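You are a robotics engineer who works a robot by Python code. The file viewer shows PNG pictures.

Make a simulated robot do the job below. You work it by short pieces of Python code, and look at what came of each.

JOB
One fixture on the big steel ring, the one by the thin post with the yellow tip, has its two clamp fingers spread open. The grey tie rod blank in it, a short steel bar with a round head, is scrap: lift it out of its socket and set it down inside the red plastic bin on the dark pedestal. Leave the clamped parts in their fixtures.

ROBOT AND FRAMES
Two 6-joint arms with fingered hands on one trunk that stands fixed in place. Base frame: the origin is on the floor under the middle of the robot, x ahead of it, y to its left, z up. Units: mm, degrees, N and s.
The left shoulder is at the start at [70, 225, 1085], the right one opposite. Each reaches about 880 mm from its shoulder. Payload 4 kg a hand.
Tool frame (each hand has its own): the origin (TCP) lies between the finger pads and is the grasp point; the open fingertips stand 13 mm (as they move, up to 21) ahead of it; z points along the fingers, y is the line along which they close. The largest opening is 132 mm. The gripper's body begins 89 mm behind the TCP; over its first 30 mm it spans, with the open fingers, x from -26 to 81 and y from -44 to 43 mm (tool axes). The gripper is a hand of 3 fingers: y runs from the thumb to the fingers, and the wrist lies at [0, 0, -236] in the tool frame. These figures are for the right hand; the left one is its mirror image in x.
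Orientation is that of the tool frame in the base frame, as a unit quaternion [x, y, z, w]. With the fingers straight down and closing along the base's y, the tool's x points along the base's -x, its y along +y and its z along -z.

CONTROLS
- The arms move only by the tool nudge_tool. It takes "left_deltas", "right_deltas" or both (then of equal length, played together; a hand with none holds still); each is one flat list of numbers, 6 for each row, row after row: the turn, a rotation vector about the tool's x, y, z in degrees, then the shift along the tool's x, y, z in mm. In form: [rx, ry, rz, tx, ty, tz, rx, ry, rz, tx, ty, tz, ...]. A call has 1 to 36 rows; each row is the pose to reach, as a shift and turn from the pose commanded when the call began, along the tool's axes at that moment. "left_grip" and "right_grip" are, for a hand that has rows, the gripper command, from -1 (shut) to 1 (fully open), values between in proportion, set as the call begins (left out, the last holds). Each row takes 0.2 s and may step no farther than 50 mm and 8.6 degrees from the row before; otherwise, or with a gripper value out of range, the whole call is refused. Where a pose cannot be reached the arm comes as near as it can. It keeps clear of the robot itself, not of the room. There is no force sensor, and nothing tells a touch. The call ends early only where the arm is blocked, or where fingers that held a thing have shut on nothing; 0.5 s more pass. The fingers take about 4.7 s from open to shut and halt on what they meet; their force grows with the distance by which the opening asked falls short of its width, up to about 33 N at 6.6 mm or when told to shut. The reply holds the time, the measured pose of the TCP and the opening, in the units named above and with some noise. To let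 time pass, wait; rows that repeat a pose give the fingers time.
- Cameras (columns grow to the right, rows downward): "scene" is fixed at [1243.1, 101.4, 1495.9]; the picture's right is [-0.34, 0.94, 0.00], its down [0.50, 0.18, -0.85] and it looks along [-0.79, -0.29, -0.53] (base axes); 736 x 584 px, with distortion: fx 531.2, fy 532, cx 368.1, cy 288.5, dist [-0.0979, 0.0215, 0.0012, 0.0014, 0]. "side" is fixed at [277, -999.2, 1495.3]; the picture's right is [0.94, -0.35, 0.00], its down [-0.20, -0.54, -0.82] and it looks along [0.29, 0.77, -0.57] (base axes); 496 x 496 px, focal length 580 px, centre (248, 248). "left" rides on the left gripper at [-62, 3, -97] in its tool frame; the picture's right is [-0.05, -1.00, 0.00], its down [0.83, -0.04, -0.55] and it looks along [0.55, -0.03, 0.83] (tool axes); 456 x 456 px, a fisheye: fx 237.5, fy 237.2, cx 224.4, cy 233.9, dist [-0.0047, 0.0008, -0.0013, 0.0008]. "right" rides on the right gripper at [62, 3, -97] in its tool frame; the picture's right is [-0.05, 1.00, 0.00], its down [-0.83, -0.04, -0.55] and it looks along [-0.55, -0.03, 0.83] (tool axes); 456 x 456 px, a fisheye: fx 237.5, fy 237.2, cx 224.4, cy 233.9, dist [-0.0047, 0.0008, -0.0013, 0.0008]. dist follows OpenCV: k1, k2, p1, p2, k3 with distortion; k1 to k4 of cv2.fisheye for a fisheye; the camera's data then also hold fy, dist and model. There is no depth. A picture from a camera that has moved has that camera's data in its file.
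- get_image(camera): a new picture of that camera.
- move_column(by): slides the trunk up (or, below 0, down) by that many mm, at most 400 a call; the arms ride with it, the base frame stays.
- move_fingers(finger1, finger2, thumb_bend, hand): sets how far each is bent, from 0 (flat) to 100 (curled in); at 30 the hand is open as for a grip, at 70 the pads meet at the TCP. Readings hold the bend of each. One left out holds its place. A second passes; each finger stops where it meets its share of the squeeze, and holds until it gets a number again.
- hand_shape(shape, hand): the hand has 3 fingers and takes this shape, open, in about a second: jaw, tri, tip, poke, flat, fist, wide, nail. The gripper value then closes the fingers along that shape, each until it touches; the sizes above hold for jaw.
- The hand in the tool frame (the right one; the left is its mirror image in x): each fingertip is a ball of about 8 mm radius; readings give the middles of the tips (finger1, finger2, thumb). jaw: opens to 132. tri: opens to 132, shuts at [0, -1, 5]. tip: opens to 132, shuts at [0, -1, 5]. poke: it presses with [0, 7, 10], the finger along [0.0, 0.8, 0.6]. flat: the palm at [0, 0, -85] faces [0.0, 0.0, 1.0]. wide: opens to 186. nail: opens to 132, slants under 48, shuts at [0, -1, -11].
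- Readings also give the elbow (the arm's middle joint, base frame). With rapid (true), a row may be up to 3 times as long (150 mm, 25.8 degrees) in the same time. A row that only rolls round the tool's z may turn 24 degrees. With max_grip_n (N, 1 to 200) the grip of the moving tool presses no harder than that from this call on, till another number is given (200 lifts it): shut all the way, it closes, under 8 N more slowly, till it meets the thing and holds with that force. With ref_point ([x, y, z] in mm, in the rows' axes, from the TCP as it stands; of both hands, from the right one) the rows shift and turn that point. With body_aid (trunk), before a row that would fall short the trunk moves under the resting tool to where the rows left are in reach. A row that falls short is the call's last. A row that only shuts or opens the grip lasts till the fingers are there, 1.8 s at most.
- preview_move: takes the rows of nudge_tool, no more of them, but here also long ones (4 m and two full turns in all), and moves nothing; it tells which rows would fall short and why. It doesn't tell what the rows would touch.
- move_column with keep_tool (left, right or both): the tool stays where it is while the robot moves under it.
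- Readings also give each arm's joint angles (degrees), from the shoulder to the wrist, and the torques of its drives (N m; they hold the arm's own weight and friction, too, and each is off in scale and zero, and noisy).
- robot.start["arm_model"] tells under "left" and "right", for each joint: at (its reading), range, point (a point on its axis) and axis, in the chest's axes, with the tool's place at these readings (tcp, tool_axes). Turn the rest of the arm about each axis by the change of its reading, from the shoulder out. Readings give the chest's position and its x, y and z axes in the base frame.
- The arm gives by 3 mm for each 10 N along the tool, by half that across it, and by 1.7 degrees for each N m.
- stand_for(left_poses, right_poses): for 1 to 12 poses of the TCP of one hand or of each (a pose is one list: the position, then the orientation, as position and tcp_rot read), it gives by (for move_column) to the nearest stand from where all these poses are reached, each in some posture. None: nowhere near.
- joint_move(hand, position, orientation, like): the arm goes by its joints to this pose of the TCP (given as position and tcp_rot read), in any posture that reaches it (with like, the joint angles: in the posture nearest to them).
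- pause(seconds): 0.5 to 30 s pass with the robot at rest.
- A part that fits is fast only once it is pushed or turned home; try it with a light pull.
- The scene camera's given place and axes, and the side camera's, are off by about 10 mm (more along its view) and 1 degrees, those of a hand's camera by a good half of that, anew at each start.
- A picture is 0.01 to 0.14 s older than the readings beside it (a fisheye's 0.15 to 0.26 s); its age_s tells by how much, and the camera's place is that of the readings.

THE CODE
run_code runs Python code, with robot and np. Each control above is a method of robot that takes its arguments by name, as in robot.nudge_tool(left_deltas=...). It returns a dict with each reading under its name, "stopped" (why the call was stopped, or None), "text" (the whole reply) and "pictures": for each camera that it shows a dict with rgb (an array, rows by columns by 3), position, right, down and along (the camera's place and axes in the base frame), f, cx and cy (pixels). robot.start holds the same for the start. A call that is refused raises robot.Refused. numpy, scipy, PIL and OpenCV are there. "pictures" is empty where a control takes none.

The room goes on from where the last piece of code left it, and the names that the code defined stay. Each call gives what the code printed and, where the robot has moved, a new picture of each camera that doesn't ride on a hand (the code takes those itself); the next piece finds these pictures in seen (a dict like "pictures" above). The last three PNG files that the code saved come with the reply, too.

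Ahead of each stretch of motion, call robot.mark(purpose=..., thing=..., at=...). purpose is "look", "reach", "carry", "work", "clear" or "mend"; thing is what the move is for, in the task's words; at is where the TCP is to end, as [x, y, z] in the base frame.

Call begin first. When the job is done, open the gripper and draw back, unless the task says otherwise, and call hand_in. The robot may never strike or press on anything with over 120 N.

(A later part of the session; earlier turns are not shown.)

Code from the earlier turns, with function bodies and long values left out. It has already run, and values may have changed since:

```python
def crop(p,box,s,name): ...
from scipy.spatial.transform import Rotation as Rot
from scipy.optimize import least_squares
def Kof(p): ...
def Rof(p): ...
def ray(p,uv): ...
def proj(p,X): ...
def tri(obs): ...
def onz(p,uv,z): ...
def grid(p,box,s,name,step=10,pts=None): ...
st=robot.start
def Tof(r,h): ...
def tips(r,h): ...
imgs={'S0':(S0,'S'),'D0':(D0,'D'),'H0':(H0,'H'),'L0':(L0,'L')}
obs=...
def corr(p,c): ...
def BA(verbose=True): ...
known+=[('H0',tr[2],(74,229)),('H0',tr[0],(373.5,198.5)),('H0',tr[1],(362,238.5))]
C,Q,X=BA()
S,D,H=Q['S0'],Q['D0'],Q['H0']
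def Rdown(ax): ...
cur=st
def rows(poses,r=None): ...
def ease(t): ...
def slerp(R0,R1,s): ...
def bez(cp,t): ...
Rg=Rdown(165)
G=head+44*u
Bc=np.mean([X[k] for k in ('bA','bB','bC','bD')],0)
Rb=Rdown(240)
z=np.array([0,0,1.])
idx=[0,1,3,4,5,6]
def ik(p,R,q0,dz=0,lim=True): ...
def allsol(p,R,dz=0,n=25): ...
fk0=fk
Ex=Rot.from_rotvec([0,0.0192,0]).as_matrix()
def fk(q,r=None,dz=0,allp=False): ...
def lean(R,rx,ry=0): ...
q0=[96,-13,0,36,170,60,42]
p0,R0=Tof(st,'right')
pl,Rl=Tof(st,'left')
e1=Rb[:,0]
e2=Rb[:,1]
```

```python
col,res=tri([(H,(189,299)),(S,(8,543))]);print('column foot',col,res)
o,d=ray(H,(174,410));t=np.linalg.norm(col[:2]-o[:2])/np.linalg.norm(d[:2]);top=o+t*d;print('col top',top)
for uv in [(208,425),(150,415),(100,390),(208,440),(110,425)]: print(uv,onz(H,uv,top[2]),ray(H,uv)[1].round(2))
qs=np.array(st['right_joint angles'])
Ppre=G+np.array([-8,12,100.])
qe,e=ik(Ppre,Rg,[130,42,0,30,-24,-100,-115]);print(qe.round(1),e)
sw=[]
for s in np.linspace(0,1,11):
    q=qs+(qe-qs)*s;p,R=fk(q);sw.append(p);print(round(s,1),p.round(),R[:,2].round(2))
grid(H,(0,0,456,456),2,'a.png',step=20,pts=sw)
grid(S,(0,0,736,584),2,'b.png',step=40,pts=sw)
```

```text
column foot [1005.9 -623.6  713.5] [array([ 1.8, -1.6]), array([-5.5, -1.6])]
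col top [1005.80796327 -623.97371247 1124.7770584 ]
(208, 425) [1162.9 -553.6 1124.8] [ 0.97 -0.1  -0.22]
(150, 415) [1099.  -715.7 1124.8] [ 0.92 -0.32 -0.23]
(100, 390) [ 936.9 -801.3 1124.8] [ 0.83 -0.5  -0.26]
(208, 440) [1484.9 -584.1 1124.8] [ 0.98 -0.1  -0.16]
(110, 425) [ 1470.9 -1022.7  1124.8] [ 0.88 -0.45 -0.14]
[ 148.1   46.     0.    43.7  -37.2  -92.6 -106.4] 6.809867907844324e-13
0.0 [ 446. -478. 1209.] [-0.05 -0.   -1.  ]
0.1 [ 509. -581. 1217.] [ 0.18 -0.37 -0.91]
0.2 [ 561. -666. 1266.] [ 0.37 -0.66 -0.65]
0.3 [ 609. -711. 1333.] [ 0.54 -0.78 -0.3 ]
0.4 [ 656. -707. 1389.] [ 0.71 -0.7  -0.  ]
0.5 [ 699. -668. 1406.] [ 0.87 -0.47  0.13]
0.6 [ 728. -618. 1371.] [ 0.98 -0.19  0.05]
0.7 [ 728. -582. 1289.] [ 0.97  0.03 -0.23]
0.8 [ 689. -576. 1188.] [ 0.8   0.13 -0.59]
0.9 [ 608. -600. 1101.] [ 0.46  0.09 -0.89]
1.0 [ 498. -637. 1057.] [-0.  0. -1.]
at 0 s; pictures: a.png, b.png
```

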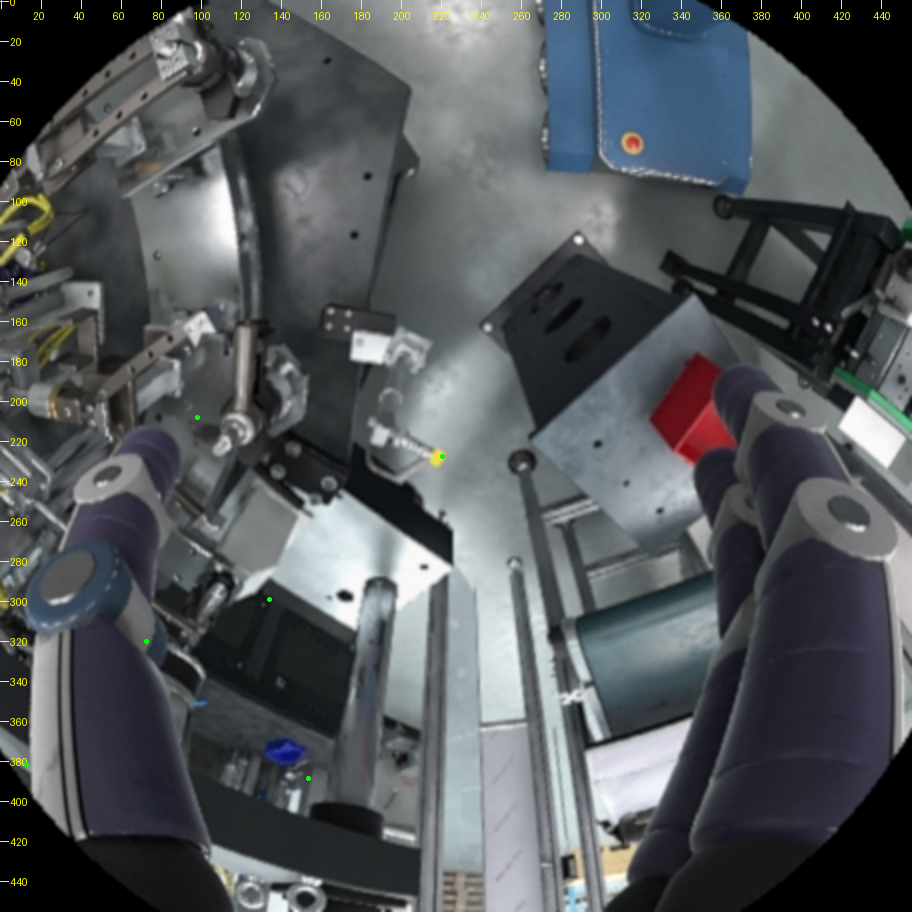

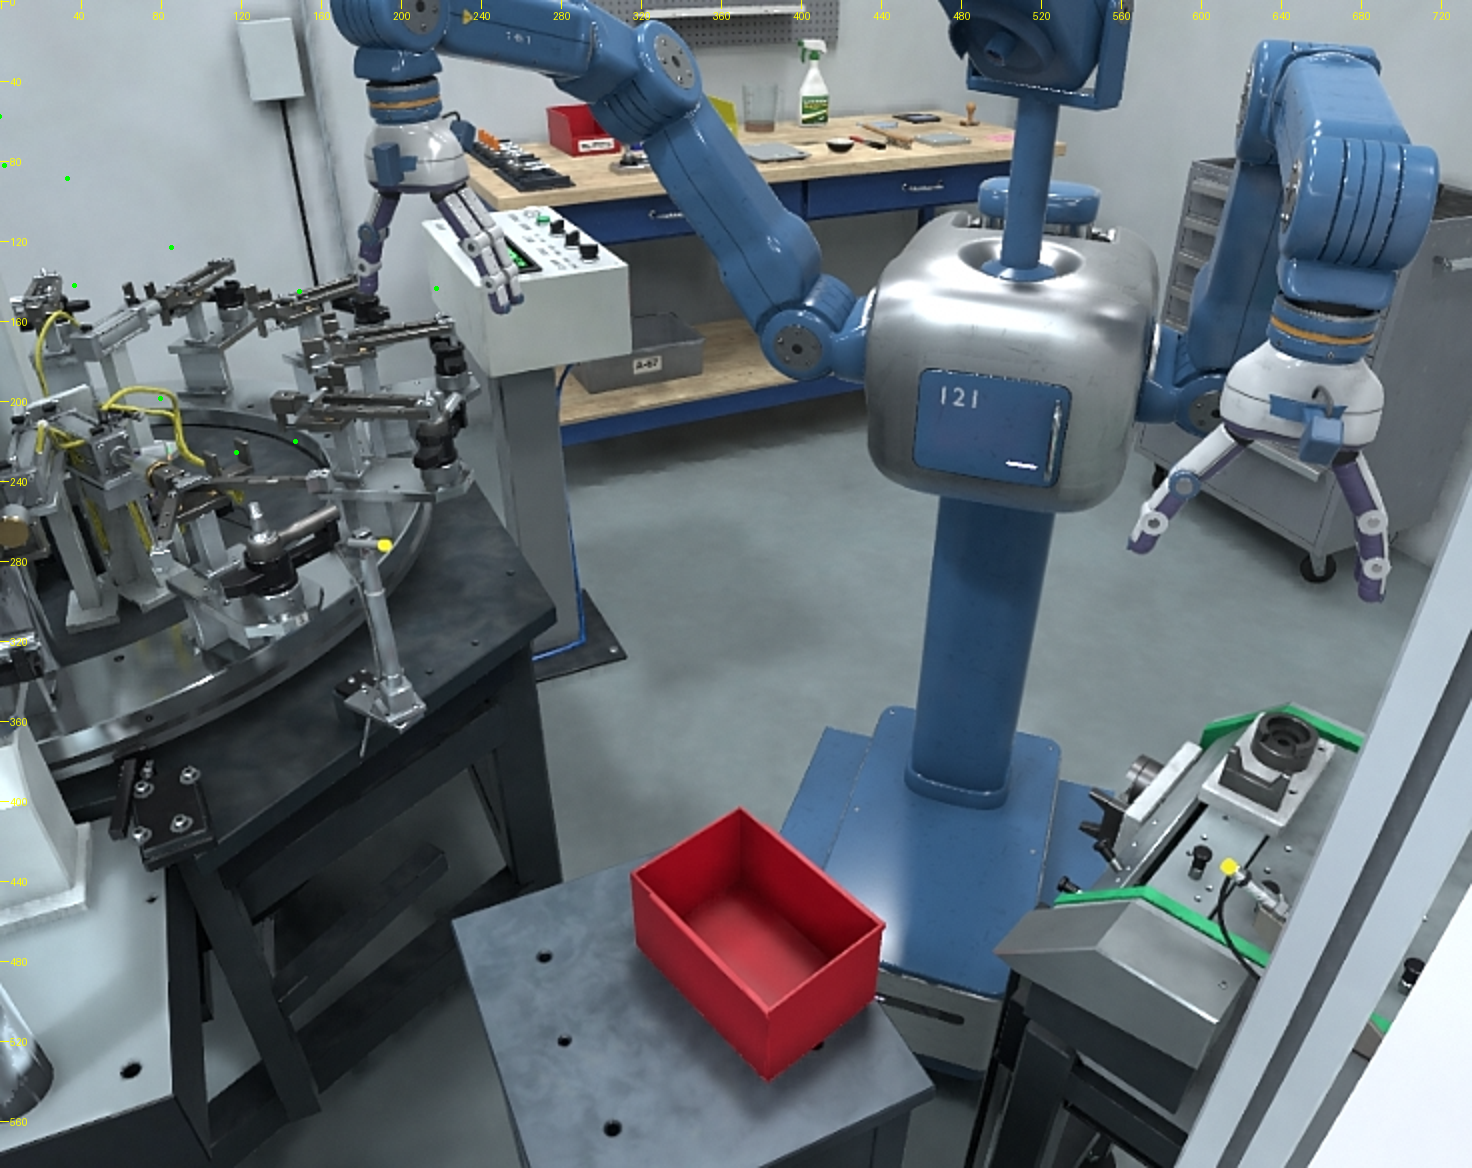

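```python
Ppre=np.array([492,-615,1105.])
qe,e=ik(Ppre,Rg,[130,42,0,30,-24,-100,-115]);print(qe.round(1),e)
fl=lambda a:[float(x) for x in a]
def show(r):
    global cur; cur=r
    for k in ('stopped','t','right_position','right_tcp_rot','right_grip_width','right_bend','right_fingertips','right_joint angles','right_joint torques','chest position'): print(k,r.get(k))
robot.mark(purpose='reach',thing='grey tie rod blank',at=fl(Ppre))
try:
    show(robot.joint_move(hand='right',position=fl(Ppre),orientation=fl(Rot.from_matrix(Rg).as_quat()),like=fl(qe)))
    H1=robot.get_image(camera='right')['pictures']['right']
    grid(corr(H1,C['H']),(0,0,456,456),2,'a.png',step=20,pts=[X['stud'],X['head'],X['send'],X['yellow'],G])
except robot.Refused as ex: print('refused',ex)
```

```text
[ 152.4   43.     0.    43.8  -37.1  -97.5 -104.8] 4.073044723024356e-13
refused it found no way there; nothing moved
at 0 s; pictures: scene, side
```

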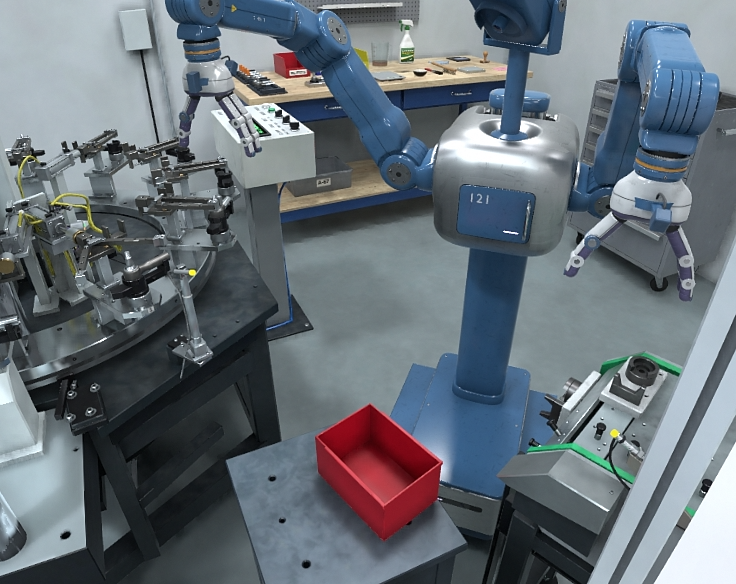

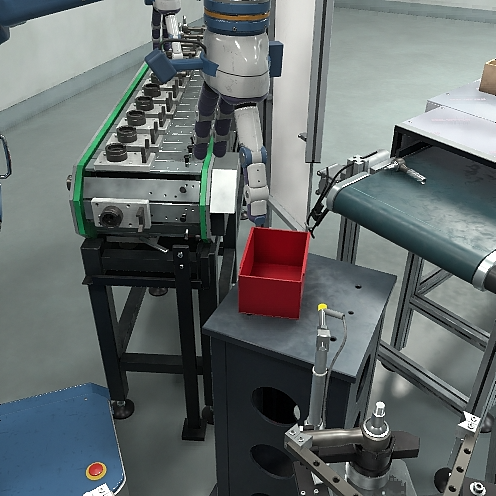

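```python
import time
def plan_carry(pa,Ra,qa,pb,Rb_,cps,N=26,wj=.12):
    qb,_=ik(pb,Rb_,[116,-13,0,55,6,-60,-140])
    ss=np.linspace(0,1,N+1);Pp=[bez([pa]+cps+[pb],s) for s in ss]
    Q0=np.array([qa+(qb-qa)*ease(s) for s in ss])
    def full(x):
        Qq=Q0.copy();Qq[1:-1][:,idx]=x.reshape(-1,6);return Qq
    def f(x):
        Qq=full(x);F=[fk(q) for q in Qq];Rs=Rot.from_matrix([a[1] for a in F])
        w=np.degrees((Rs[1:]*Rs[:-1].inv()).as_rotvec());dq=np.diff(Qq,axis=0)[:,4:]
        return np.concatenate([np.ravel([F[i][0]-Pp[i] for i in range(1,N)])*.5,w.ravel(),3*np.diff(w,axis=0).ravel(),wj*dq.ravel(),3*wj*np.diff(dq,axis=0).ravel()])
    x0=Q0[1:-1][:,idx].ravel();f0=f(x0)
    sp=np.array([np.abs(f(x0+np.eye(len(x0))[i]*.1)-f0)>1e-12 for i in range(len(x0))]).T
    s=least_squares(f,x0,jac_sparsity=sp,max_nfev=40)
    return full(s.x)
pa=G+np.array([3,10,50.]);qa,_=ik(pa,Rg,[134,47,0,42,149,83,72])
pb=np.array([Bc[0],Bc[1],850])+15*e1
t0=time.time()
Qc=plan_carry(pa,Rg,qa,pb,Rb,[pa+[0,20,70],np.array([450,-440,1130.]),np.array([540,-330,860.]),pb+[-20,-40,60]],wj=.3)
print(time.time()-t0)
path=[fk(q) for q in Qc]
for q,(p,R) in zip(Qc,path): print(q.round(),p.round(),round(np.degrees(np.arccos(min(1,-R[2,2])))),round(np.degrees(np.arctan2(R[1,0],R[0,0]))%360))
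r=robot.preview_move(right_deltas=rows([(G+95*z,Rg),(G+7*z,Rg)]+path+[(pb-130*z,Rb)]));print(r['text'])
```

```text
5.965189456939697
[145.  48.   0.  47. 143.  86.  75.] [ 509. -639. 1007.] 0 165
[140.  43.   0.  44. 141.  92.  62.] [ 506. -631. 1019.] 9 178
[137.  38.   0.  43. 137.  95.  51.] [ 505. -621. 1031.] 18 191
[137.  34.   0.  47. 132.  97.  41.] [ 504. -609. 1041.] 27 205
[139.  30.   0.  54. 126.  97.  33.] [ 502. -593. 1048.] 36 220
[141.  27.   0.  64. 120.  96.  26.] [ 500. -574. 1052.] 45 238
[143.  23.   0.  74. 114.  94.  19.] [ 499. -554. 1053.] 53 261
[144.  18.   0.  84. 109.  91.  13.] [ 499. -532. 1051.] 60 288
[146.  14.   0.  94. 105.  87.   8.] [ 500. -509. 1046.] 66 314
[147.   8.   0. 103. 101.  83.   2.] [ 502. -485. 1039.] 71 335
[147.   2.   0. 112.  96.  77.  -3.] [ 506. -460. 1029.] 75 352
[148.  -5.   0. 119.  91.  71.  -9.] [ 511. -435. 1017.] 76 6
[149. -11.   0. 125.  86.  64. -14.] [ 518. -409. 1004.] 77 18
[150. -17.   0. 129.  79.  57. -19.] [ 526. -384.  990.] 75 30
[151. -21.   0. 132.  71.  49. -25.] [ 535. -358.  976.] 72 42
[152. -23.   0. 133.  63.  43. -31.] [ 546. -332.  961.] 68 55
[153. -24.   0. 133.  55.  36. -39.] [ 558. -306.  947.] 63 71
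[154. -23.   0. 132.  47.  30. -48.] [ 570. -280.  934.] 57 89
[154. -21.   0. 129.  40.  23. -58.] [ 582. -255.  921.] 51 110
[153. -19.   0. 124.  34.  15. -69.] [ 595. -231.  910.] 45 130
[151. -17.   0. 119.  29.   6. -80.] [ 607. -207.  900.] 39 150
[148. -15.   0. 112.  25.  -3. -91.] [ 619. -185.  891.] 33 168
[ 145.  -14.    0.  104.   22.  -14. -102.] [ 631. -165.  883.] 26 183
[ 141.  -13.    0.   95.   18.  -25. -112.] [ 641. -146.  876.] 20 198
[ 136.  -13.    0.   85.   15.  -36. -122.] [ 650. -130.  868.] 13 212
[ 129.  -13.    0.   73.   12.  -48. -132.] [ 657. -117.  860.] 7 226
[ 122.  -13.    0.   61.    8.  -60. -142.] [ 662. -107.  850.] 0 240
right hand would fall short: row 15, 16, 17, 18, 19, 20, 21, 22, 23, 24, 25, 26, 27, 28, 29, 30 (row 15: joint 1 at its end (1 is at the shoulder); short by 12.0 mm and 144.0 degrees; another posture of the arm reaches the last pose; with body_aid the robot looks for a place from which the rows are in reach)
right fingertips at the last pose, as now bent (base frame): [[591.0, -79.0, 714.0], [603.0, -58.0, 714.0], [726.0, -143.0, 716.0]]
at 0 s; pictures: scene, side
```

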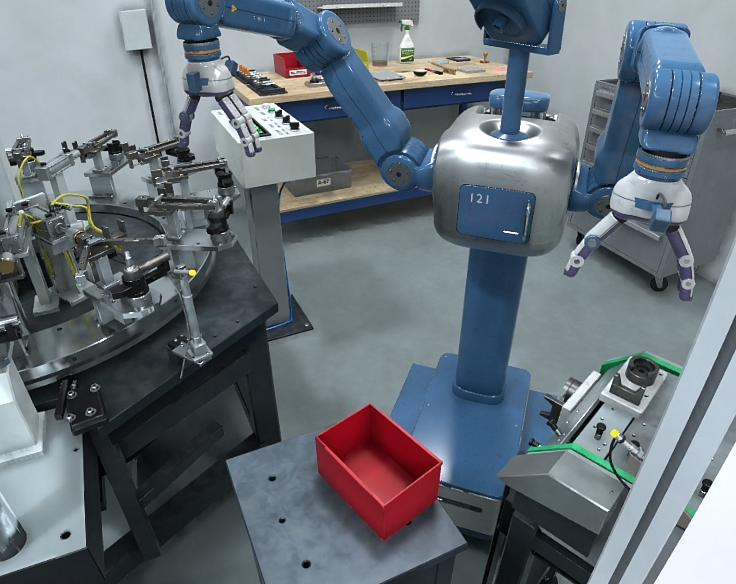

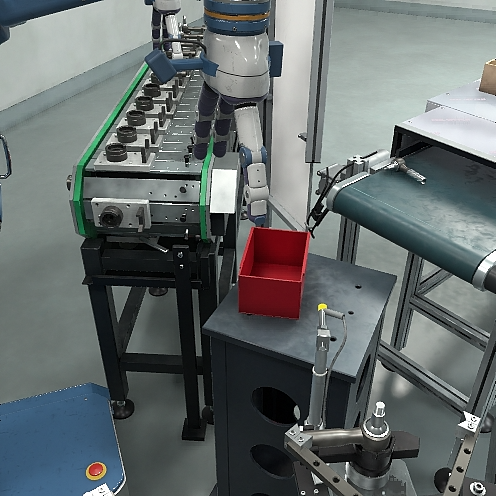

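```python
def plan_carry(pa,qa,pb,Rb_,cps,N=26,wj=.12,wl=.0,seed=[116,-13,0,55,6,-60,158],init=None):
    qb,_=ik(pb,Rb_,seed)
    ss=np.linspace(0,1,N+1);Pp=[bez([pa]+cps+[pb],s) for s in ss]
    Q0=np.array([qa+(qb-qa)*ease(s) for s in ss])
    def full(x):
        Qq=Q0.copy();Qq[1:-1][:,idx]=x.reshape(-1,6);return Qq
    def f(x):
        Qq=full(x);F=[fk(q) for q in Qq];Rs=Rot.from_matrix([a[1] for a in F])
        w=np.degrees((Rs[1:]*Rs[:-1].inv()).as_rotvec());dq=np.diff(Qq,axis=0)[:,4:]
        w0=np.vstack([np.zeros(3),w,np.zeros(3)])
        return np.concatenate([np.ravel([F[i][0]-Pp[i] for i in range(1,N)])*.5,w.ravel(),3*np.diff(w0,axis=0).ravel(),wj*dq.ravel(),3*wj*np.diff(dq,axis=0).ravel(),wl*57*np.ravel([a[1][:2,2] for a in F]),2*np.maximum(0,Qq[:,6]-160),2*np.maximum(0,-14-Qq[:,1])])
    x0=Q0[1:-1][:,idx].ravel()
    s=least_squares(f,x0,max_nfev=25)
    return full(s.x)
Rb=Rdown(303)
t0=time.time()
Qc=plan_carry(pa,qa,pb,Rb,[pa+[0,20,70],np.array([450,-440,1130.]),np.array([540,-330,860.]),pb+[-20,-40,60]],wj=.4,wl=.1)
print(time.time()-t0)
path=[fk(q) for q in Qc]
for q,(p,R) in zip(Qc,path): print(q.round(),p.round(),round(np.degrees(np.arccos(min(1,-R[2,2])))),round(np.degrees(np.arctan2(R[1,0],R[0,0]))%360))
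r=robot.preview_move(right_deltas=rows([(G+95*z,Rg),(G+7*z,Rg)]+path+[(pb-130*z,Rb)]));print(r['text'])
```

```text
8.45152473449707
[145.  48.   0.  47. 143.  86.  75.] [ 509. -639. 1007.] 0 165
[149.  48.   0.  51. 141.  86.  76.] [ 508. -632. 1019.] 1 167
[154.  48.   0.  57. 137.  84.  77.] [ 506. -622. 1031.] 3 169
[159.  48.   0.  63. 133.  83.  78.] [ 504. -609. 1041.] 5 173
[165.  49.   0.  70. 129.  81.  79.] [ 502. -593. 1048.] 8 177
[170.  50.   0.  78. 125.  79.  80.] [ 500. -575. 1052.] 10 182
[175.  50.   0.  86. 121.  76.  82.] [ 499. -554. 1053.] 13 187
[179.  51.   0.  93. 116.  74.  83.] [ 499. -532. 1051.] 17 192
[182.  52.   0. 100. 112.  71.  85.] [ 500. -509. 1046.] 20 198
[184.  52.   0. 107. 108.  68.  86.] [ 502. -485. 1039.] 24 204
[184.  52.   0. 113. 103.  63.  88.] [ 506. -460. 1029.] 27 211
[184.  51.   0. 119.  98.  58.  90.] [ 512. -435. 1018.] 30 217
[182.  48.   0. 124.  93.  52.  93.] [ 518. -409. 1004.] 33 224
[179.  45.   0. 127.  88.  45.  96.] [ 526. -383.  990.] 36 231
[175.  39.   0. 130.  81.  37. 100.] [ 535. -357.  975.] 38 238
[170.  33.   0. 130.  74.  28. 106.] [ 545. -331.  960.] 39 245
[166.  26.   0. 129.  67.  21. 111.] [ 557. -306.  946.] 39 252
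[161.  20.   0. 127.  59.  13. 118.] [ 569. -280.  933.] 38 259
[157.  13.   0. 124.  51.   6. 124.] [ 582. -255.  920.] 36 266
[154.   7.   0. 119.  43.  -2. 131.] [ 594. -230.  909.] 33 273
[150.   2.   0. 113.  35. -10. 137.] [ 607. -206.  899.] 29 279
[146.  -2.   0. 105.  28. -18. 142.] [ 619. -184.  890.] 24 285
[142.  -6.   0.  97.  22. -28. 146.] [ 630. -164.  883.] 19 290
[137.  -9.   0.  87.  17. -37. 149.] [ 641. -146.  876.] 13 295
[132. -11.   0.  78.  13. -46. 151.] [ 649. -130.  868.] 8 299
[127. -13.   0.  69.  10. -54. 153.] [ 654. -117.  859.] 3 301
[122. -13.   0.  61.   8. -60. 155.] [ 662. -107.  850.] 0 303
right hand would fall short: row 10, 11, 12, 13, 14, 15, 16, 17, 18, 19, 22, 23, 24, 25, 26 (row 10: joint 1 at its end (1 is at the shoulder); short by 15.0 mm and 4.0 degrees; another posture of the arm reaches the last pose; with body_aid the robot looks for a place from which the rows are in reach)
right fingertips at the last pose, as now bent (base frame): [[605.0, -156.0, 714.0], [592.0, -136.0, 714.0], [724.0, -65.0, 716.0]]
at 0 s; pictures: scene, side
```

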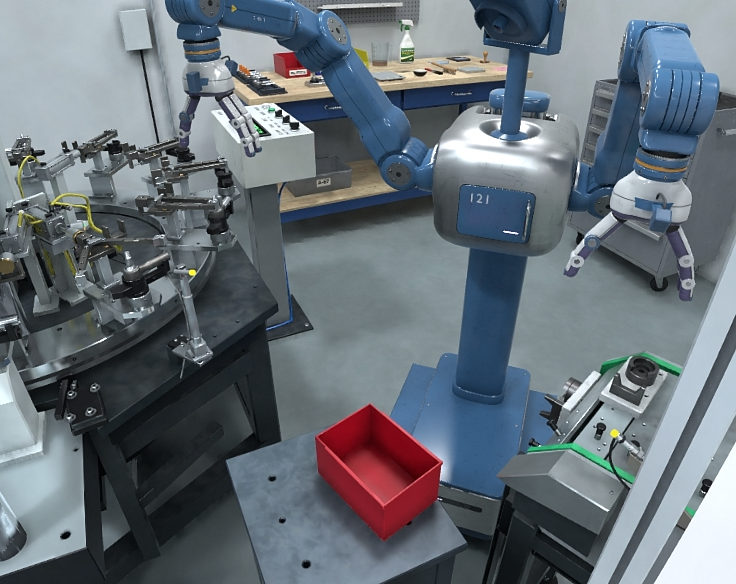

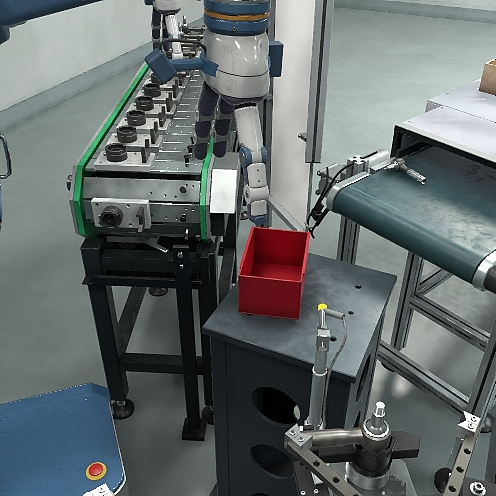

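```python
print('post top',tri([(D,(323,331.5)),(H,(189.5,218)),(S,(180.5,265.5))]))
def plan_carry(pa,qa,pb,Rb_,cps,N=26,wj=.12,wl=.0,seed=[116,-13,0,55,6,-60,158]):
    qb,_=ik(pb,Rb_,seed)
    ss=np.linspace(0,1,N+1);Pp=[bez([pa]+cps+[pb],s) for s in ss]
    Q0=np.array([qa+(qb-qa)*ease(s) for s in ss])
    def full(x):
        Qq=Q0.copy();Qq[1:-1][:,idx]=x.reshape(-1,6);return Qq
    def f(x):
        Qq=full(x);F=[fk(q) for q in Qq];Rs=Rot.from_matrix([a[1] for a in F])
        w=np.degrees((Rs[1:]*Rs[:-1].inv()).as_rotvec());dq=np.diff(Qq,axis=0)[:,4:]
        w0=np.vstack([np.zeros(3),w,np.zeros(3)])
        return np.concatenate([np.ravel([F[i][0]-Pp[i] for i in range(1,N)])*1.,w.ravel(),3*np.diff(w0,axis=0).ravel(),wj*dq.ravel(),3*wj*np.diff(dq,axis=0).ravel(),wl*57*np.ravel([a[1][:2,2] for a in F]),2*np.maximum(0,Qq[:,6]-160),2*np.maximum(0,-14-Qq[:,1]),1*np.maximum(0,Qq[:,0]-161)])
    x0=Q0[1:-1][:,idx].ravel()
    s=least_squares(f,x0,max_nfev=25)
    return full(s.x)
cps=[pa+[3,20,90],np.array([545,-470,1190.]),np.array([610,-330,880.]),pb+[-12,-40,50]]
Qc=plan_carry(pa,qa,pb,Rb,cps,wj=.3,wl=.12)
path=[fk(q) for q in Qc]
for q,(p,R) in zip(Qc,path): print(q.round(),p.round(),round(np.degrees(np.arccos(min(1,-R[2,2])))),round(np.degrees(np.arctan2(R[1,0],R[0,0]))%360))
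for pert in [(0,0,0),(2,0,0),(-2,0,0),(0,2,0),(0,-2,0),(4,0,0),(-4,0,0),(0,4,0),(0,-4,0)]:
    E=Rot.from_rotvec(np.radians(pert)).as_matrix()
    r=robot.preview_move(right_deltas=rows([(G+95*z,Rg),(G+7*z,Rg)]+[(p,E@R) for p,R in path]+[(pb-130*z,Rb)]));print(pert,r['text'].split('\n')[0])
```

```text
post top (array([ 546.3, -532.3,  999.4]), [array([0.5, 0.2]), array([ 0.4, -0.3]), array([-0. , -0.2])])
[145.  48.   0.  47. 143.  86.  75.] [ 509. -639. 1007.] 0 165
[147.  47.   0.  48. 142.  87.  74.] [ 510. -633. 1024.] 1 166
[149.  45.   0.  50. 141.  88.  74.] [ 512. -624. 1040.] 2 169
[151.  44.   0.  52. 140.  88.  73.] [ 515. -612. 1054.] 4 172
[153.  42.   0.  56. 139.  87.  73.] [ 519. -597. 1065.] 6 176
[156.  40.   0.  61. 137.  85.  72.] [ 523. -580. 1073.] 8 180
[158.  38.   0.  66. 136.  83.  72.] [ 528. -562. 1077.] 10 185
[159.  36.   0.  71. 135.  79.  72.] [ 534. -541. 1078.] 13 189
[161.  33.   0.  77. 133.  76.  72.] [ 541. -519. 1075.] 16 194
[162.  31.   0.  83. 132.  71.  72.] [ 548. -495. 1068.] 19 200
[163.  28.   0.  89. 130.  65.  73.] [ 555. -471. 1059.] 22 205
[164.  25.   0.  96. 128.  58.  74.] [ 563. -446. 1047.] 25 211
[164.  22.   0. 102. 125.  50.  75.] [ 571. -419. 1032.] 29 218
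[164.  19.   0. 108. 120.  41.  78.] [ 580. -393. 1017.] 32 225
[163.  16.   0. 113. 113.  33.  83.] [ 588. -366. 1000.] 35 232
[162.  13.   0. 116. 104.  25.  88.] [ 596. -339.  982.] 38 240
[160.  11.   0. 118.  93.  18.  96.] [ 604. -312.  965.] 39 248
[157.   8.   0. 118.  81.  12. 104.] [ 612. -285.  948.] 39 256
[154.   6.   0. 117.  67.   6. 113.] [ 620. -259.  933.] 38 263
[151.   4.   0. 114.  54.   0. 122.] [ 627. -234.  918.] 36 271
[148.   1.   0. 110.  42.  -6. 131.] [ 634. -209.  905.] 33 278
[145.  -3.   0. 104.  32. -15. 139.] [ 640. -186.  893.] 28 284
[141.  -6.   0.  96.  24. -24. 144.] [ 646. -165.  883.] 22 290
[137.  -9.   0.  87.  18. -35. 149.] [ 651. -146.  875.] 15 295
[132. -11.   0.  77.  13. -45. 151.] [ 656. -130.  867.] 9 299
[127. -13.   0.  68.  10. -54. 153.] [ 658. -117.  858.] 4 301
[122. -13.   0.  61.   8. -60. 155.] [ 662. -107.  850.] 0 303
(0, 0, 0) right hand would fall short: row 22, 23, 24, 25, 26, 27, 28, 29, 30 (row 22: the arm can't take that pose from this posture; short by 7.0 mm and 2.0 degrees; another posture of the arm reaches the last pose; with body_aid the robot looks for a place from which the rows are in reach)
(2, 0, 0) right hand would fall short: row 22, 23, 24, 25, 26, 27, 28, 29, 30 (row 22: the arm can't take that pose from this posture; short by 15.0 mm and 4.0 degrees; another posture of the arm reaches the last pose; with body_aid the robot looks for a place from which the rows are in reach)
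(-2, 0, 0) right hand would fall short: row 22, 23, 24, 25, 26, 27, 28, 29, 30 (row 22: the arm can't take that pose from this posture; short by 6.0 mm and 2.0 degrees; another posture of the arm reaches the last pose; with body_aid the robot looks for a place from which the rows are in reach)
(0, 2, 0) right hand would fall short: row 22, 23, 24, 25, 26, 27, 28, 29, 30 (row 22: joint 4 at its end (1 is at the shoulder); short by 7.0 mm and 2.0 degrees; another posture of the arm reaches the last pose; with body_aid the robot looks for a place from which the rows are in reach)
(0, -2, 0) right hand would fall short: row 23, 24 (row 23: joint 6 at its end (1 is at the shoulder); short by 31.0 mm and 8.0 degrees; another posture of the arm reaches the last pose; with body_aid the robot looks for a place from which the rows are in reach)
(4, 0, 0) right hand would fall short: row 22, 23, 24, 25, 26, 27, 28, 29, 30 (row 22: the arm can't take that pose from this posture; short by 17.0 mm and 5.0 degrees; another posture of the arm reaches the last pose; with body_aid the robot looks for a place from which the rows are in reach)
(-4, 0, 0) right hand would fall short: row 23, 24, 25, 26, 27, 28, 29, 30 (row 23: the arm can't take that pose from this posture; short by 27.0 mm and 7.0 degrees; another posture of the arm reaches the last pose; with body_aid the robot looks for a place from which the rows are in reach)
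(0, 4, 0) right hand would fall short: row 22, 23, 24, 25, 26, 27, 28, 29, 30 (row 22: joint 4 at its end (1 is at the shoulder); short by 11.0 mm and 3.0 degrees; another posture of the arm reaches the last pose; with body_aid the robot looks for a place from which the rows are in reach)
(0, -4, 0) right hand would fall short: row 23, 24, 25, 26 (row 23: joint 6 at its end (1 is at the shoulder); short by 32.0 mm and 8.0 degrees; another posture of the arm reaches the last pose; with body_aid the robot looks for a place from which the rows are in reach)
at 0 s; pictures: scene, side
```

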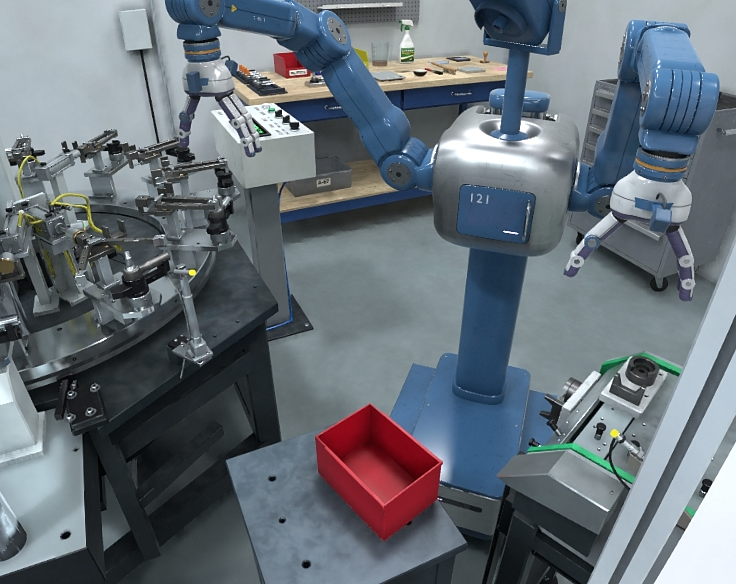

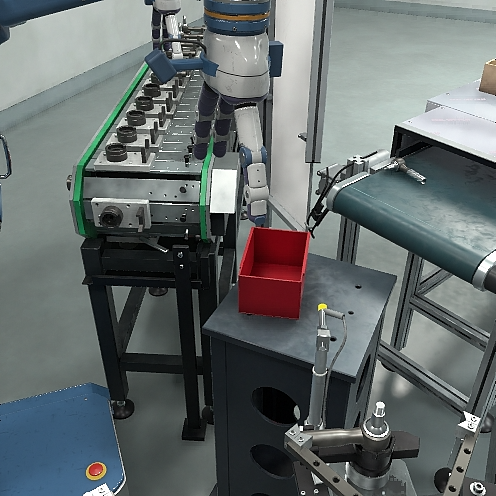

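```python
pb2=pb+[0,0,20];qb,_=ik(pb2,Rb,Qc[-1])
def jm(q1,q2,verbose=False):
    F=[fk(q1+(q2-q1)*s) for s in np.linspace(0,1,21)];Pp=np.array([f[0] for f in F]);a,b=Pp[0],Pp[-1];d=(b-a)/np.linalg.norm(b-a)
    t=np.clip((Pp-a)@d,0,np.linalg.norm(b-a));dev=np.linalg.norm(Pp-a-t[:,None]*d,axis=1)
    tl=[np.degrees(np.arccos(min(1,-f[1][2,2]))) for f in F]
    if verbose:
        for p,t_ in zip(Pp[::2],tl[::2]): print('   ',p.round(),round(t_))
    return dict(dev=dev.max().round(),zmin=Pp[:,2].min().round(),xmax=Pp[:,0].max().round(),tilt=round(max(tl)),len=np.linalg.norm(np.diff(Pp,axis=0),axis=1).sum().round(),straight=np.linalg.norm(b-a).round())
for i in (6,8,10,12,13,14,15,16,17): print(i,Qc[i].round(),path[i][0].round(),jm(Qc[i],qb))
jm(Qc[15],qb,True)
```

```text
6 [158.  38.   0.  66. 136.  83.  72.] [ 528. -562. 1077.] {'dev': np.float64(345.0), 'zmin': np.float64(870.0), 'xmax': np.float64(870.0), 'tilt': 78, 'len': np.float64(1041.0), 'straight': np.float64(517.0)}
8 [161.  33.   0.  77. 133.  76.  72.] [ 541. -519. 1075.] {'dev': np.float64(318.0), 'zmin': np.float64(870.0), 'xmax': np.float64(856.0), 'tilt': 74, 'len': np.float64(949.0), 'straight': np.float64(476.0)}
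10 [163.  28.   0.  89. 130.  65.  73.] [ 555. -471. 1059.] {'dev': np.float64(282.0), 'zmin': np.float64(870.0), 'xmax': np.float64(836.0), 'tilt': 69, 'len': np.float64(830.0), 'straight': np.float64(424.0)}
12 [164.  22.   0. 102. 125.  50.  75.] [ 571. -419. 1032.] {'dev': np.float64(233.0), 'zmin': np.float64(870.0), 'xmax': np.float64(806.0), 'tilt': 62, 'len': np.float64(683.0), 'straight': np.float64(364.0)}
13 [164.  19.   0. 108. 120.  41.  78.] [ 580. -393. 1017.] {'dev': np.float64(204.0), 'zmin': np.float64(870.0), 'xmax': np.float64(787.0), 'tilt': 58, 'len': np.float64(601.0), 'straight': np.float64(332.0)}
14 [163.  16.   0. 113. 113.  33.  83.] [ 588. -366. 1000.] {'dev': np.float64(171.0), 'zmin': np.float64(870.0), 'xmax': np.float64(765.0), 'tilt': 54, 'len': np.float64(515.0), 'straight': np.float64(299.0)}
15 [162.  13.   0. 116. 104.  25.  88.] [ 596. -339.  982.] {'dev': np.float64(137.0), 'zmin': np.float64(870.0), 'xmax': np.float64(743.0), 'tilt': 50, 'len': np.float64(429.0), 'straight': np.float64(266.0)}
16 [160.  11.   0. 118.  93.  18.  96.] [ 604. -312.  965.] {'dev': np.float64(104.0), 'zmin': np.float64(870.0), 'xmax': np.float64(721.0), 'tilt': 46, 'len': np.float64(348.0), 'straight': np.float64(233.0)}
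17 [157.   8.   0. 118.  81.  12. 104.] [ 612. -285.  948.] {'dev': np.float64(74.0), 'zmin': np.float64(870.0), 'xmax': np.float64(702.0), 'tilt': 42, 'len': np.float64(274.0), 'straight': np.float64(201.0)}
    [ 596. -339.  982.] 38
    [ 651. -317. 1000.] 44
    [ 694. -283. 1011.] 48
    [ 724. -243. 1013.] 50
    [ 739. -200. 1005.] 49
    [ 743. -161.  988.] 45
    [ 735. -129.  965.] 39
    [ 720. -107.  937.] 31
    [700. -97. 910.] 22
    [680. -98. 887.] 11
    [ 662. -107.  870.] 0
at 0 s; pictures: none, as the robot has not moved
```

```python
p0,R0=Tof(cur,'right');Pp=G+62*z
N=15
poses=[(bez([p0,p0+[30,-90,-25],Pp+[0,0,70],Pp],ease(i/N)),slerp(R0,Rg,ease(min(1,i/(N-2))))) for i in range(1,N+1)]
pv=robot.preview_move(right_deltas=rows(poses));print(pv['text'])
if 'fall short' not in pv['text']:
    robot.mark(purpose='reach',thing='grey tie rod blank',at=fl(Pp))
    show(robot.nudge_tool(right_deltas=rows(poses),right_grip=-0.33))
    r1=cur
    H1=robot.get_image(camera='right')['pictures']['right']
    grid(corr(H1,C['H']),(0,0,456,456),2,'a.png',step=20,pts=[X['stud'],X['head'],X['send'],X['yellow'],G]+list(tips(cur,'right')))
```

```text
every row is in reach
right fingertips at the last pose, as now bent (base frame): [[512.0, -573.0, 1013.0], [535.0, -579.0, 1013.0], [485.0, -720.0, 1014.0]]
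stopped None
t 4.0
right_position [504.8, -646.4, 1018.8]
right_tcp_rot [0.129, 0.992, 0.002, 0.001]
right_grip_width 45.1
right_bend [57.0, 57.0, 56.0]
right_fingertips [[12.4, 29.5, 5.8], [-12.1, 29.5, 5.0], [0.4, -31.0, 4.1]]
right_joint angles [144.5, 47.7, 0.0, 44.3, 143.8, 88.4, 72.9]
right_joint torques [8.96, -10.66, 0.57, -3.47, 0.0, 0.2, 0.0]
chest position [21.0, 0.3, 1084.9]
at 4 s; pictures: scene, side, a.png
```

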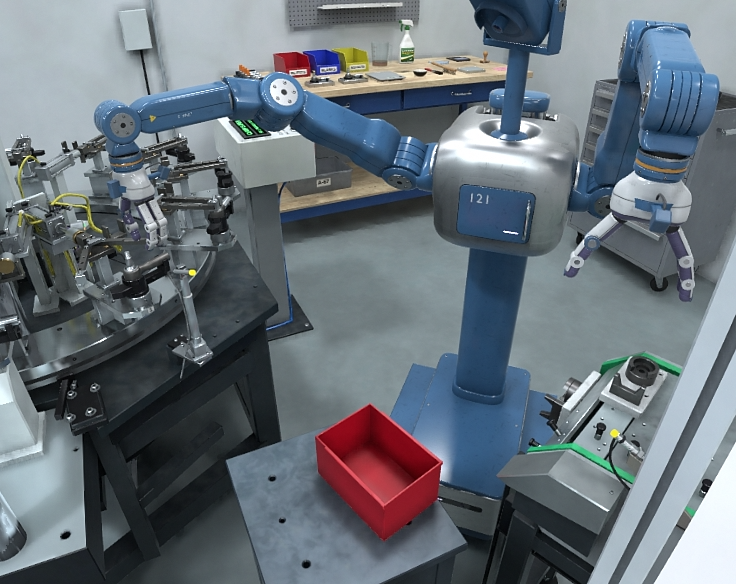

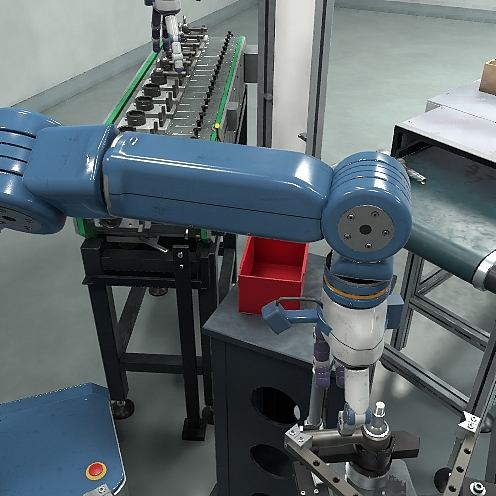

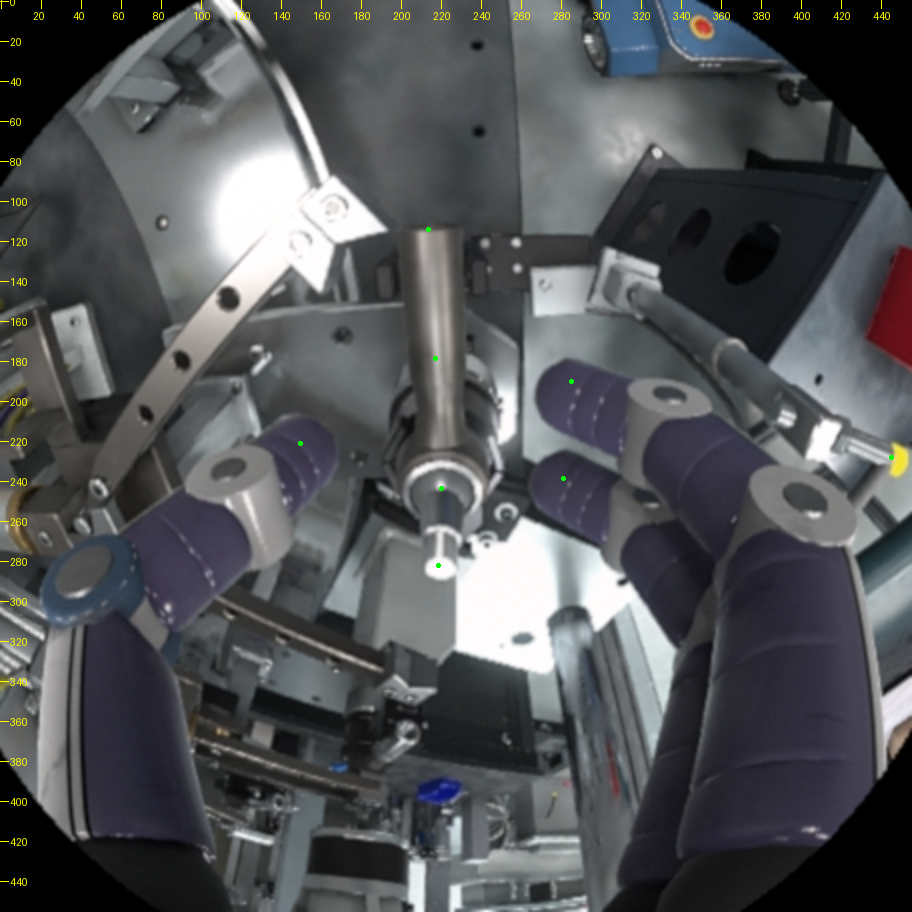

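```python
grid(H1,(160,90,280,300),5,'a.png')
S1,D1=seen['scene'],seen['side']
grid(corr(D1,C['D']),(280,350,430,496),7,'b.png',pts=tips(cur,'right'))
imgs['H1']=(H1,'H')
obs['stud']['H1']=(219.3,282.5);obs['head']['H1']=(220,244);obs['yellow']['H1']=(447,229.5);obs['send']['H1']=(215,114)
obs['j1']={'D0':(296.7,423),'H0':(107,165.5),'H1':(193,114.5)}
obs['j2']={'D0':(312,435.5),'H0':(97.5,173),'H1':(159.5,145.5)}
obs['j3']={'D0':(284.3,433),'H0':(101.5,155.3),'H1':(165,87)}
obs['h1']['H1']=(408.6,189.3)
t1=tips(cur,'right')
known+=[('H1',t1[2],(150.5,222)),('H1',t1[0],(285,195)),('H1',t1[1],(280,240))]
C,Q,X=BA()
Hc=Q['H1']
for zz in (955,958):
  for row,(a,b) in {118:(201,229.5),140:(201.5,230),160:(202.5,230.5),205:(208,228.5)}.items():
    A,B=onz(Hc,(a,row),zz),onz(Hc,(b,row),zz);print(zz,row,((A+B)/2).round(1),np.linalg.norm(A-B).round(1))
```

```text
S [1.02 1.1  4.91 0.04 0.08 0.32]
D [-4.33 -4.25  1.78 -0.11 -0.01 -0.11]
H [ 3.2   1.63 14.49 -0.04 -0.06 -0.73]
L [ -0.27  -0.81 -10.25   0.01   0.33   0.27]
stud [ 548.4 -659.6 1007.8] [0.9 0.6 1. ] {'S0': (0.4, 0.4), 'D0': (-0.1, 0.0), 'H0': (-0.1, -0.0), 'H1': (-0.0, 0.2)}
head [ 548.6 -659.8  969.8] [0.9 0.6 1.1] {'S0': (-0.0, 0.0), 'D0': (-0.2, 0.3), 'H0': (-0.2, -0.0), 'H1': (0.2, 0.2)}
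yellow [ 563.3 -492.1 1003.6] [1.  1.  1.1] {'S0': (-0.1, -0.6), 'D0': (-0.3, -0.1), 'H0': (0.4, 0.5), 'H1': (-0.5, -0.1)}
h1 [ 718.4 -276.6  699.9] [1.8 1.2 1.9] {'S0': (0.1, 0.3), 'D0': (-0.1, -0.3), 'H0': (0.2, 0.2), 'L0': (0.4, 0.4), 'H1': (-0.8, -0.2)}
h2 [ 788.9 -219.9  699.2] [1.9 1.3 2. ] {'S0': (0.1, 0.3), 'D0': (0.1, 0.0), 'H0': (0.2, 0.0), 'L0': (0.3, 0.6)}
h3 [ 845.5 -149.   699.2] [2.  1.3 2.2] {'S0': (-0.1, 0.2), 'D0': (-0.0, -0.1), 'H0': (0.2, -0.2), 'L0': (0.1, 0.3)}
pc1 [ 711.7 -379.1  699.3] [1.7 1.2 1.8] {'S0': (-0.1, 0.1), 'D0': (-0.4, 0.1), 'H0': (-0.0, 0.1), 'L0': (0.3, -0.3)}
pc2 [ 488.5 -155.4  698.8] [2.  1.6 2.3] {'D0': (0.1, 0.0), 'H0': (0.1, -0.1), 'L0': (-0.0, 0.1)}
bA [ 678.9 -202.5  797.8] [1.7 1.2 1.7] {'S0': (-0.2, -0.2), 'D0': (0.0, 0.1), 'H0': (0.2, 0.1), 'L0': (-0.4, -0.1)}
bB [ 570.8 -140.8  798. ] [1.9 1.2 1.7] {'S0': (0.2, 0.0), 'D0': (0.1, 0.1), 'L0': (0.2, 0.0)}
bC [658.9  15.2 795.7] [2.2 1.3 2.1] {'S0': (0.4, -0.0), 'D0': (-0.0, 0.3), 'L0': (0.4, -0.2)}
bD [769.6 -47.5 796. ] [2.1 1.3 2.2] {'S0': (-0.1, -0.5), 'D0': (0.3, 0.1), 'L0': (-0.7, -0.2)}
bA0 [ 678.6 -203.2  701.3] [2.  1.3 2. ] {'S0': (0.1, 0.0), 'D0': (-0.0, -0.2), 'H0': (-0.5, -0.1)}
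bB0 [ 571.6 -139.5  699.8] [2.9 5.1 6.1] {'D0': (0.2, -0.0), 'H0': (0.1, -0.2)}
pc3 [723.8  81.  698.3] [2.6 1.2 3.1] {'S0': (0.1, 0.0), 'L0': (0.1, 0.0)}
bD0 [767.7 -47.5 701.5] [2.4 1.4 3.1] {'S0': (-0.2, -0.2), 'L0': (-0.3, -0.2)}
bC0 [659.7  14.5 700.5] [2.6 1.4 3.2] {'S0': (-0.2, -0.2), 'L0': (-0.4, -0.2)}
send [ 465.1 -636.6  960.8] [0.7 0.6 1.6] {'S0': (-0.2, -0.1), 'H0': (0.3, -0.1), 'H1': (-0.0, 0.0)}
j1 [ 459.8 -643.6  996.4] [0.6 0.6 1.4] {'D0': (-0.0, -0.1), 'H0': (0.5, 0.1), 'H1': (-0.2, -0.0)}
j2 [ 468.2 -663.4  996.1] [0.6 0.6 1.3] {'D0': (0.0, -0.0), 'H0': (-0.2, -0.2), 'H1': (0.1, 0.1)}
j3 [ 443.2 -651.   996.2] [0.6 0.6 1.3] {'D0': (0.6, 0.0), 'H0': (-0.4, -0.2), 'H1': (0.1, -0.2)}
[[-0.0, 0.1], [-0.1, 0.3], [-0.0, -0.2], [0.2, 0.2], [-0.1, 0.3], [-0.7, -0.0], [-0.2, -0.1], [0.6, -0.4], [0.6, 1.4], [-0.3, -0.6], [-0.5, 2.0], [-1.2, 0.2], [0.0, -3.7], [0.9, -0.3]]
955 118 [ 467.8 -637.6  955. ] 17.3
955 140 [ 481.5 -641.7  955. ] 17.8
955 160 [ 494.4 -645.3  955. ] 18.1
955 205 [ 526.  -654.3  955. ] 14.5
958 118 [ 467.6 -637.4  958. ] 17.0
958 140 [ 481.  -641.4  958. ] 17.4
958 160 [ 493.6 -645.   958. ] 17.7
958 205 [ 524.6 -653.8  958. ] 14.1
at 4 s; pictures: a.png, b.png
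```

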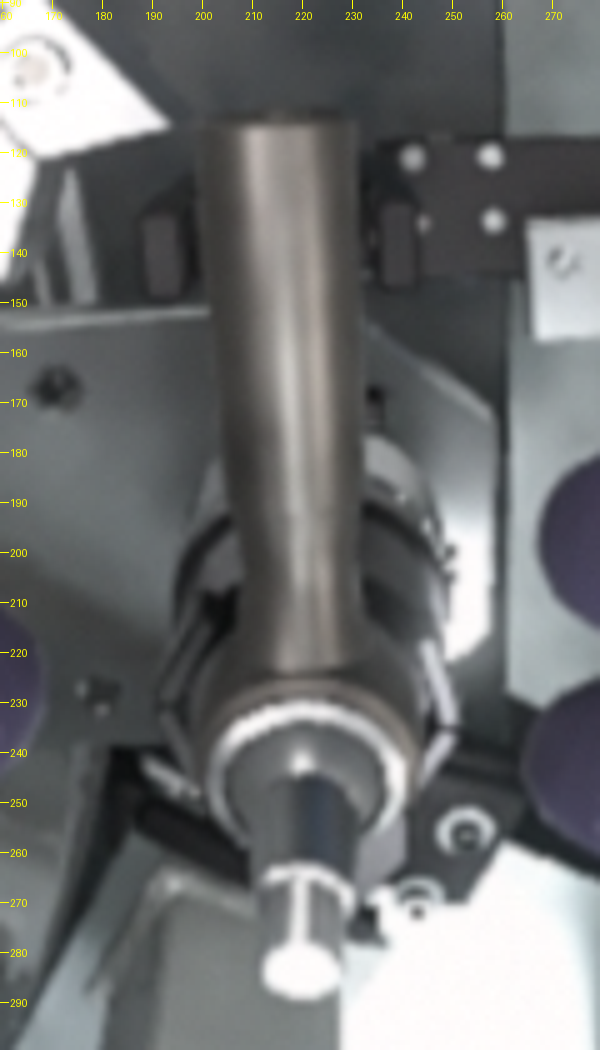

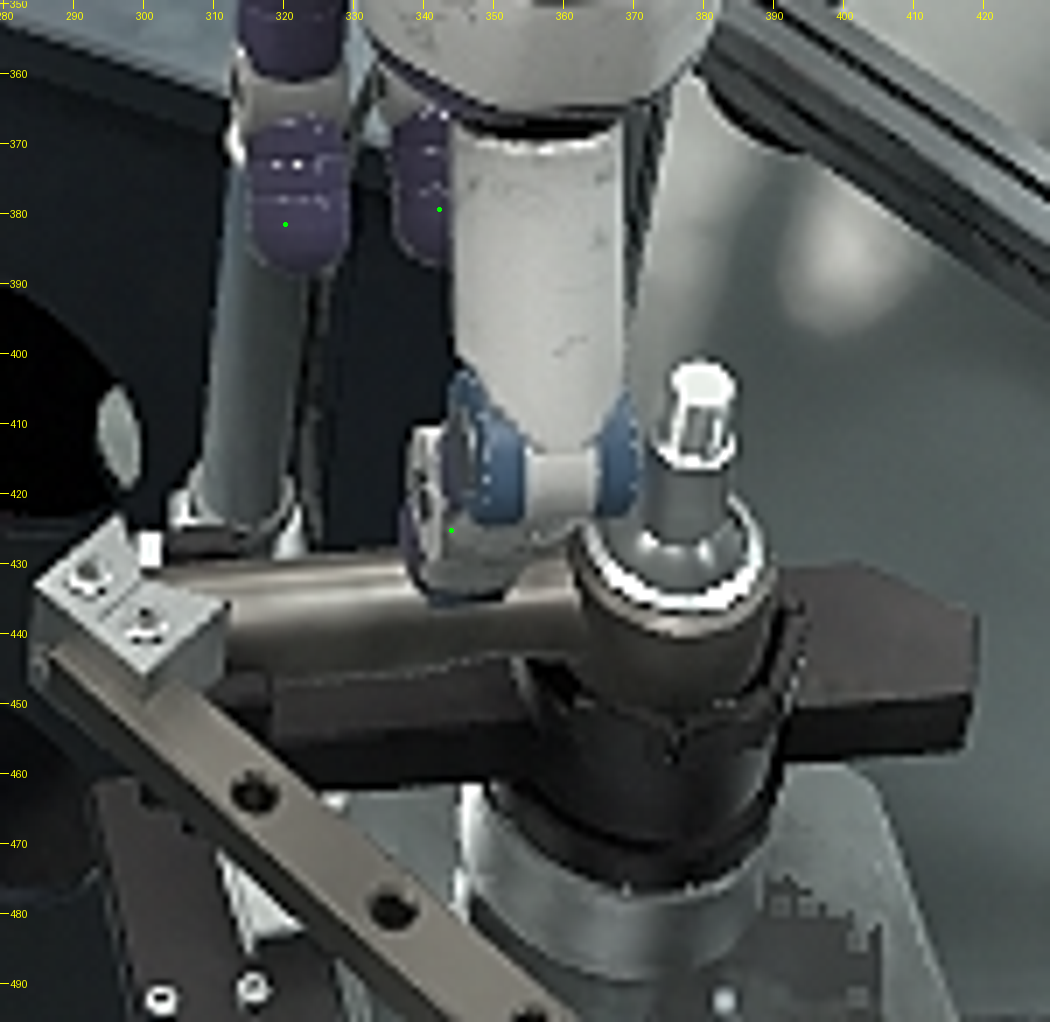

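```python
S,D=Q['S0'],Q['D0']
head=np.array([548.5,-659.9,0]);Rg=Rdown(164.6);u=Rg[:,0];v=Rg[:,1]
uvz=lambda p:np.array([(p-head)@u,(p-head)@v,p[2]]).round(1)
def onv(p,uv,vv):
    o,d=ray(p,uv);return o+d*(vv-(o-head)@v)/(d@v)
print('axis',[uvz(onv(D,uv,0)) for uv in [(320,438),(335,437.2),(355,435)]],[uvz(onv(S,uv,0)) for uv in [(165,256.7),(150,264)]])
print('fork',[uvz(onz(Hc,uv,952)) for uv in [(191.5,148),(191.5,132),(239,146.5),(239,130)]],uvz(onv(D,(317,447),-14)))
print('socket',[uvz(onz(Hc,uv,953)) for uv in [(245,218),(250,233),(198,220),(192,233)]],uvz(onv(D,(376,453),-21)))
print('bar top',uvz(onv(D,(335,453.5),-10)))
print('jaw',uvz(X['j1']),uvz(X['j2']),'end',uvz(X['send']),'tcp',uvz(Tof(cur,'right')[0]))
print('centre',[uvz(onz(Hc,uv,956)) for uv in [(215.2,118),(216.5,160),(218.8,205)]])
```

```text
axis [array([ 60.6,  -0. , 957.3]), array([ 43.8,  -0. , 956.7]), array([ 21.3,  -0. , 958.1])] [array([ 81.2,   0. , 959.9]), array([ 43.2,   0. , 959.9])]
fork [array([ 64.3, -16.4, 952. ]), array([ 75. , -15.5, 952. ]), array([ 64. ,  14.4, 952. ]), array([ 75. ,  14.6, 952. ])] [ 66.9 -14.  961.2]
socket [array([ 10.9,  18.5, 953. ]), array([ -2.4,  22.5, 953. ]), array([ 10.2, -16.3, 953. ]), array([ -1.1, -22. , 953. ])] [  2.6 -21.  952.7]
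bar top [ 44.5 -10.  941.5]
jaw [ 89.9  -7.9 996.4] [ 76.5 -24.7 996.1] end [ 86.6   0.3 960.8] tcp [  45.7    1.4 1018.8]
centre [array([ 83.6,   0.1, 956. ]), array([ 56.3,  -0.2, 956. ]), array([ 23.7,  -0.2, 956. ])]
at 4 s; pictures: none, as the robot has not moved
```

```python
G=head+41*u+0.4*v+961.7*z
p0,R0=Tof(cur,'right');N=7
poses=[(bez([p0,G+35*z,G],ease(i/N)),slerp(R0,Rg,ease(i/N))) for i in range(1,N+1)]
robot.mark(purpose='reach',thing='grey tie rod blank',at=fl(G))
show(robot.nudge_tool(right_deltas=rows(poses)))
err=Tof(cur,'right')[0]-G;print(err,uvz(Tof(cur,'right')[0]))
H2=robot.get_image(camera='right')['pictures']['right']
grid(corr(H2,C['H']),(0,0,456,456),2,'a.png',step=20)
if np.linalg.norm(err)<2.5 and not cur['stopped']:
    show(robot.nudge_tool(right_deltas=[0]*6,right_grip=-1))
    H3=robot.get_image(camera='right')['pictures']['right']
    grid(corr(H3,C['H']),(0,0,456,456),2,'b.png',step=20)
```

```text
stopped None
t 5.9
right_position [508.1, -649.2, 961.4]
right_tcp_rot [0.134, 0.991, 0.002, -0.003]
right_grip_width 45.1
right_bend [57.0, 57.0, 56.0]
right_fingertips [[12.4, 29.5, 5.8], [-12.1, 29.5, 5.0], [0.4, -31.0, 4.1]]
right_joint angles [141.4, 50.1, 0.0, 48.8, 143.4, 81.5, 74.6]
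right_joint torques [8.79, -9.58, 0.96, -4.08, -0.02, 0.13, 0.03]
chest position [20.9, 0.4, 1084.9]
[-0.97831087 -0.57343898 -0.3       ] [ 41.8  -0.4 961.4]
stopped None
t 7.9
right_position [508.4, -649.6, 960.9]
right_tcp_rot [0.134, 0.991, 0.002, -0.003]
right_grip_width 15.7
right_bend [66.0, 67.0, 66.0]
right_fingertips [[11.9, 16.0, 5.2], [-11.3, 14.1, 4.6], [-0.3, -14.4, 2.9]]
right_joint angles [141.4, 50.1, 0.0, 48.8, 143.4, 81.4, 74.7]
right_joint torques [8.65, -11.78, 0.8, -3.81, 0.2, 0.15, 0.0]
chest position [21.1, 0.1, 1084.9]
at 8 s; pictures: scene, side, a.png, b.png
```

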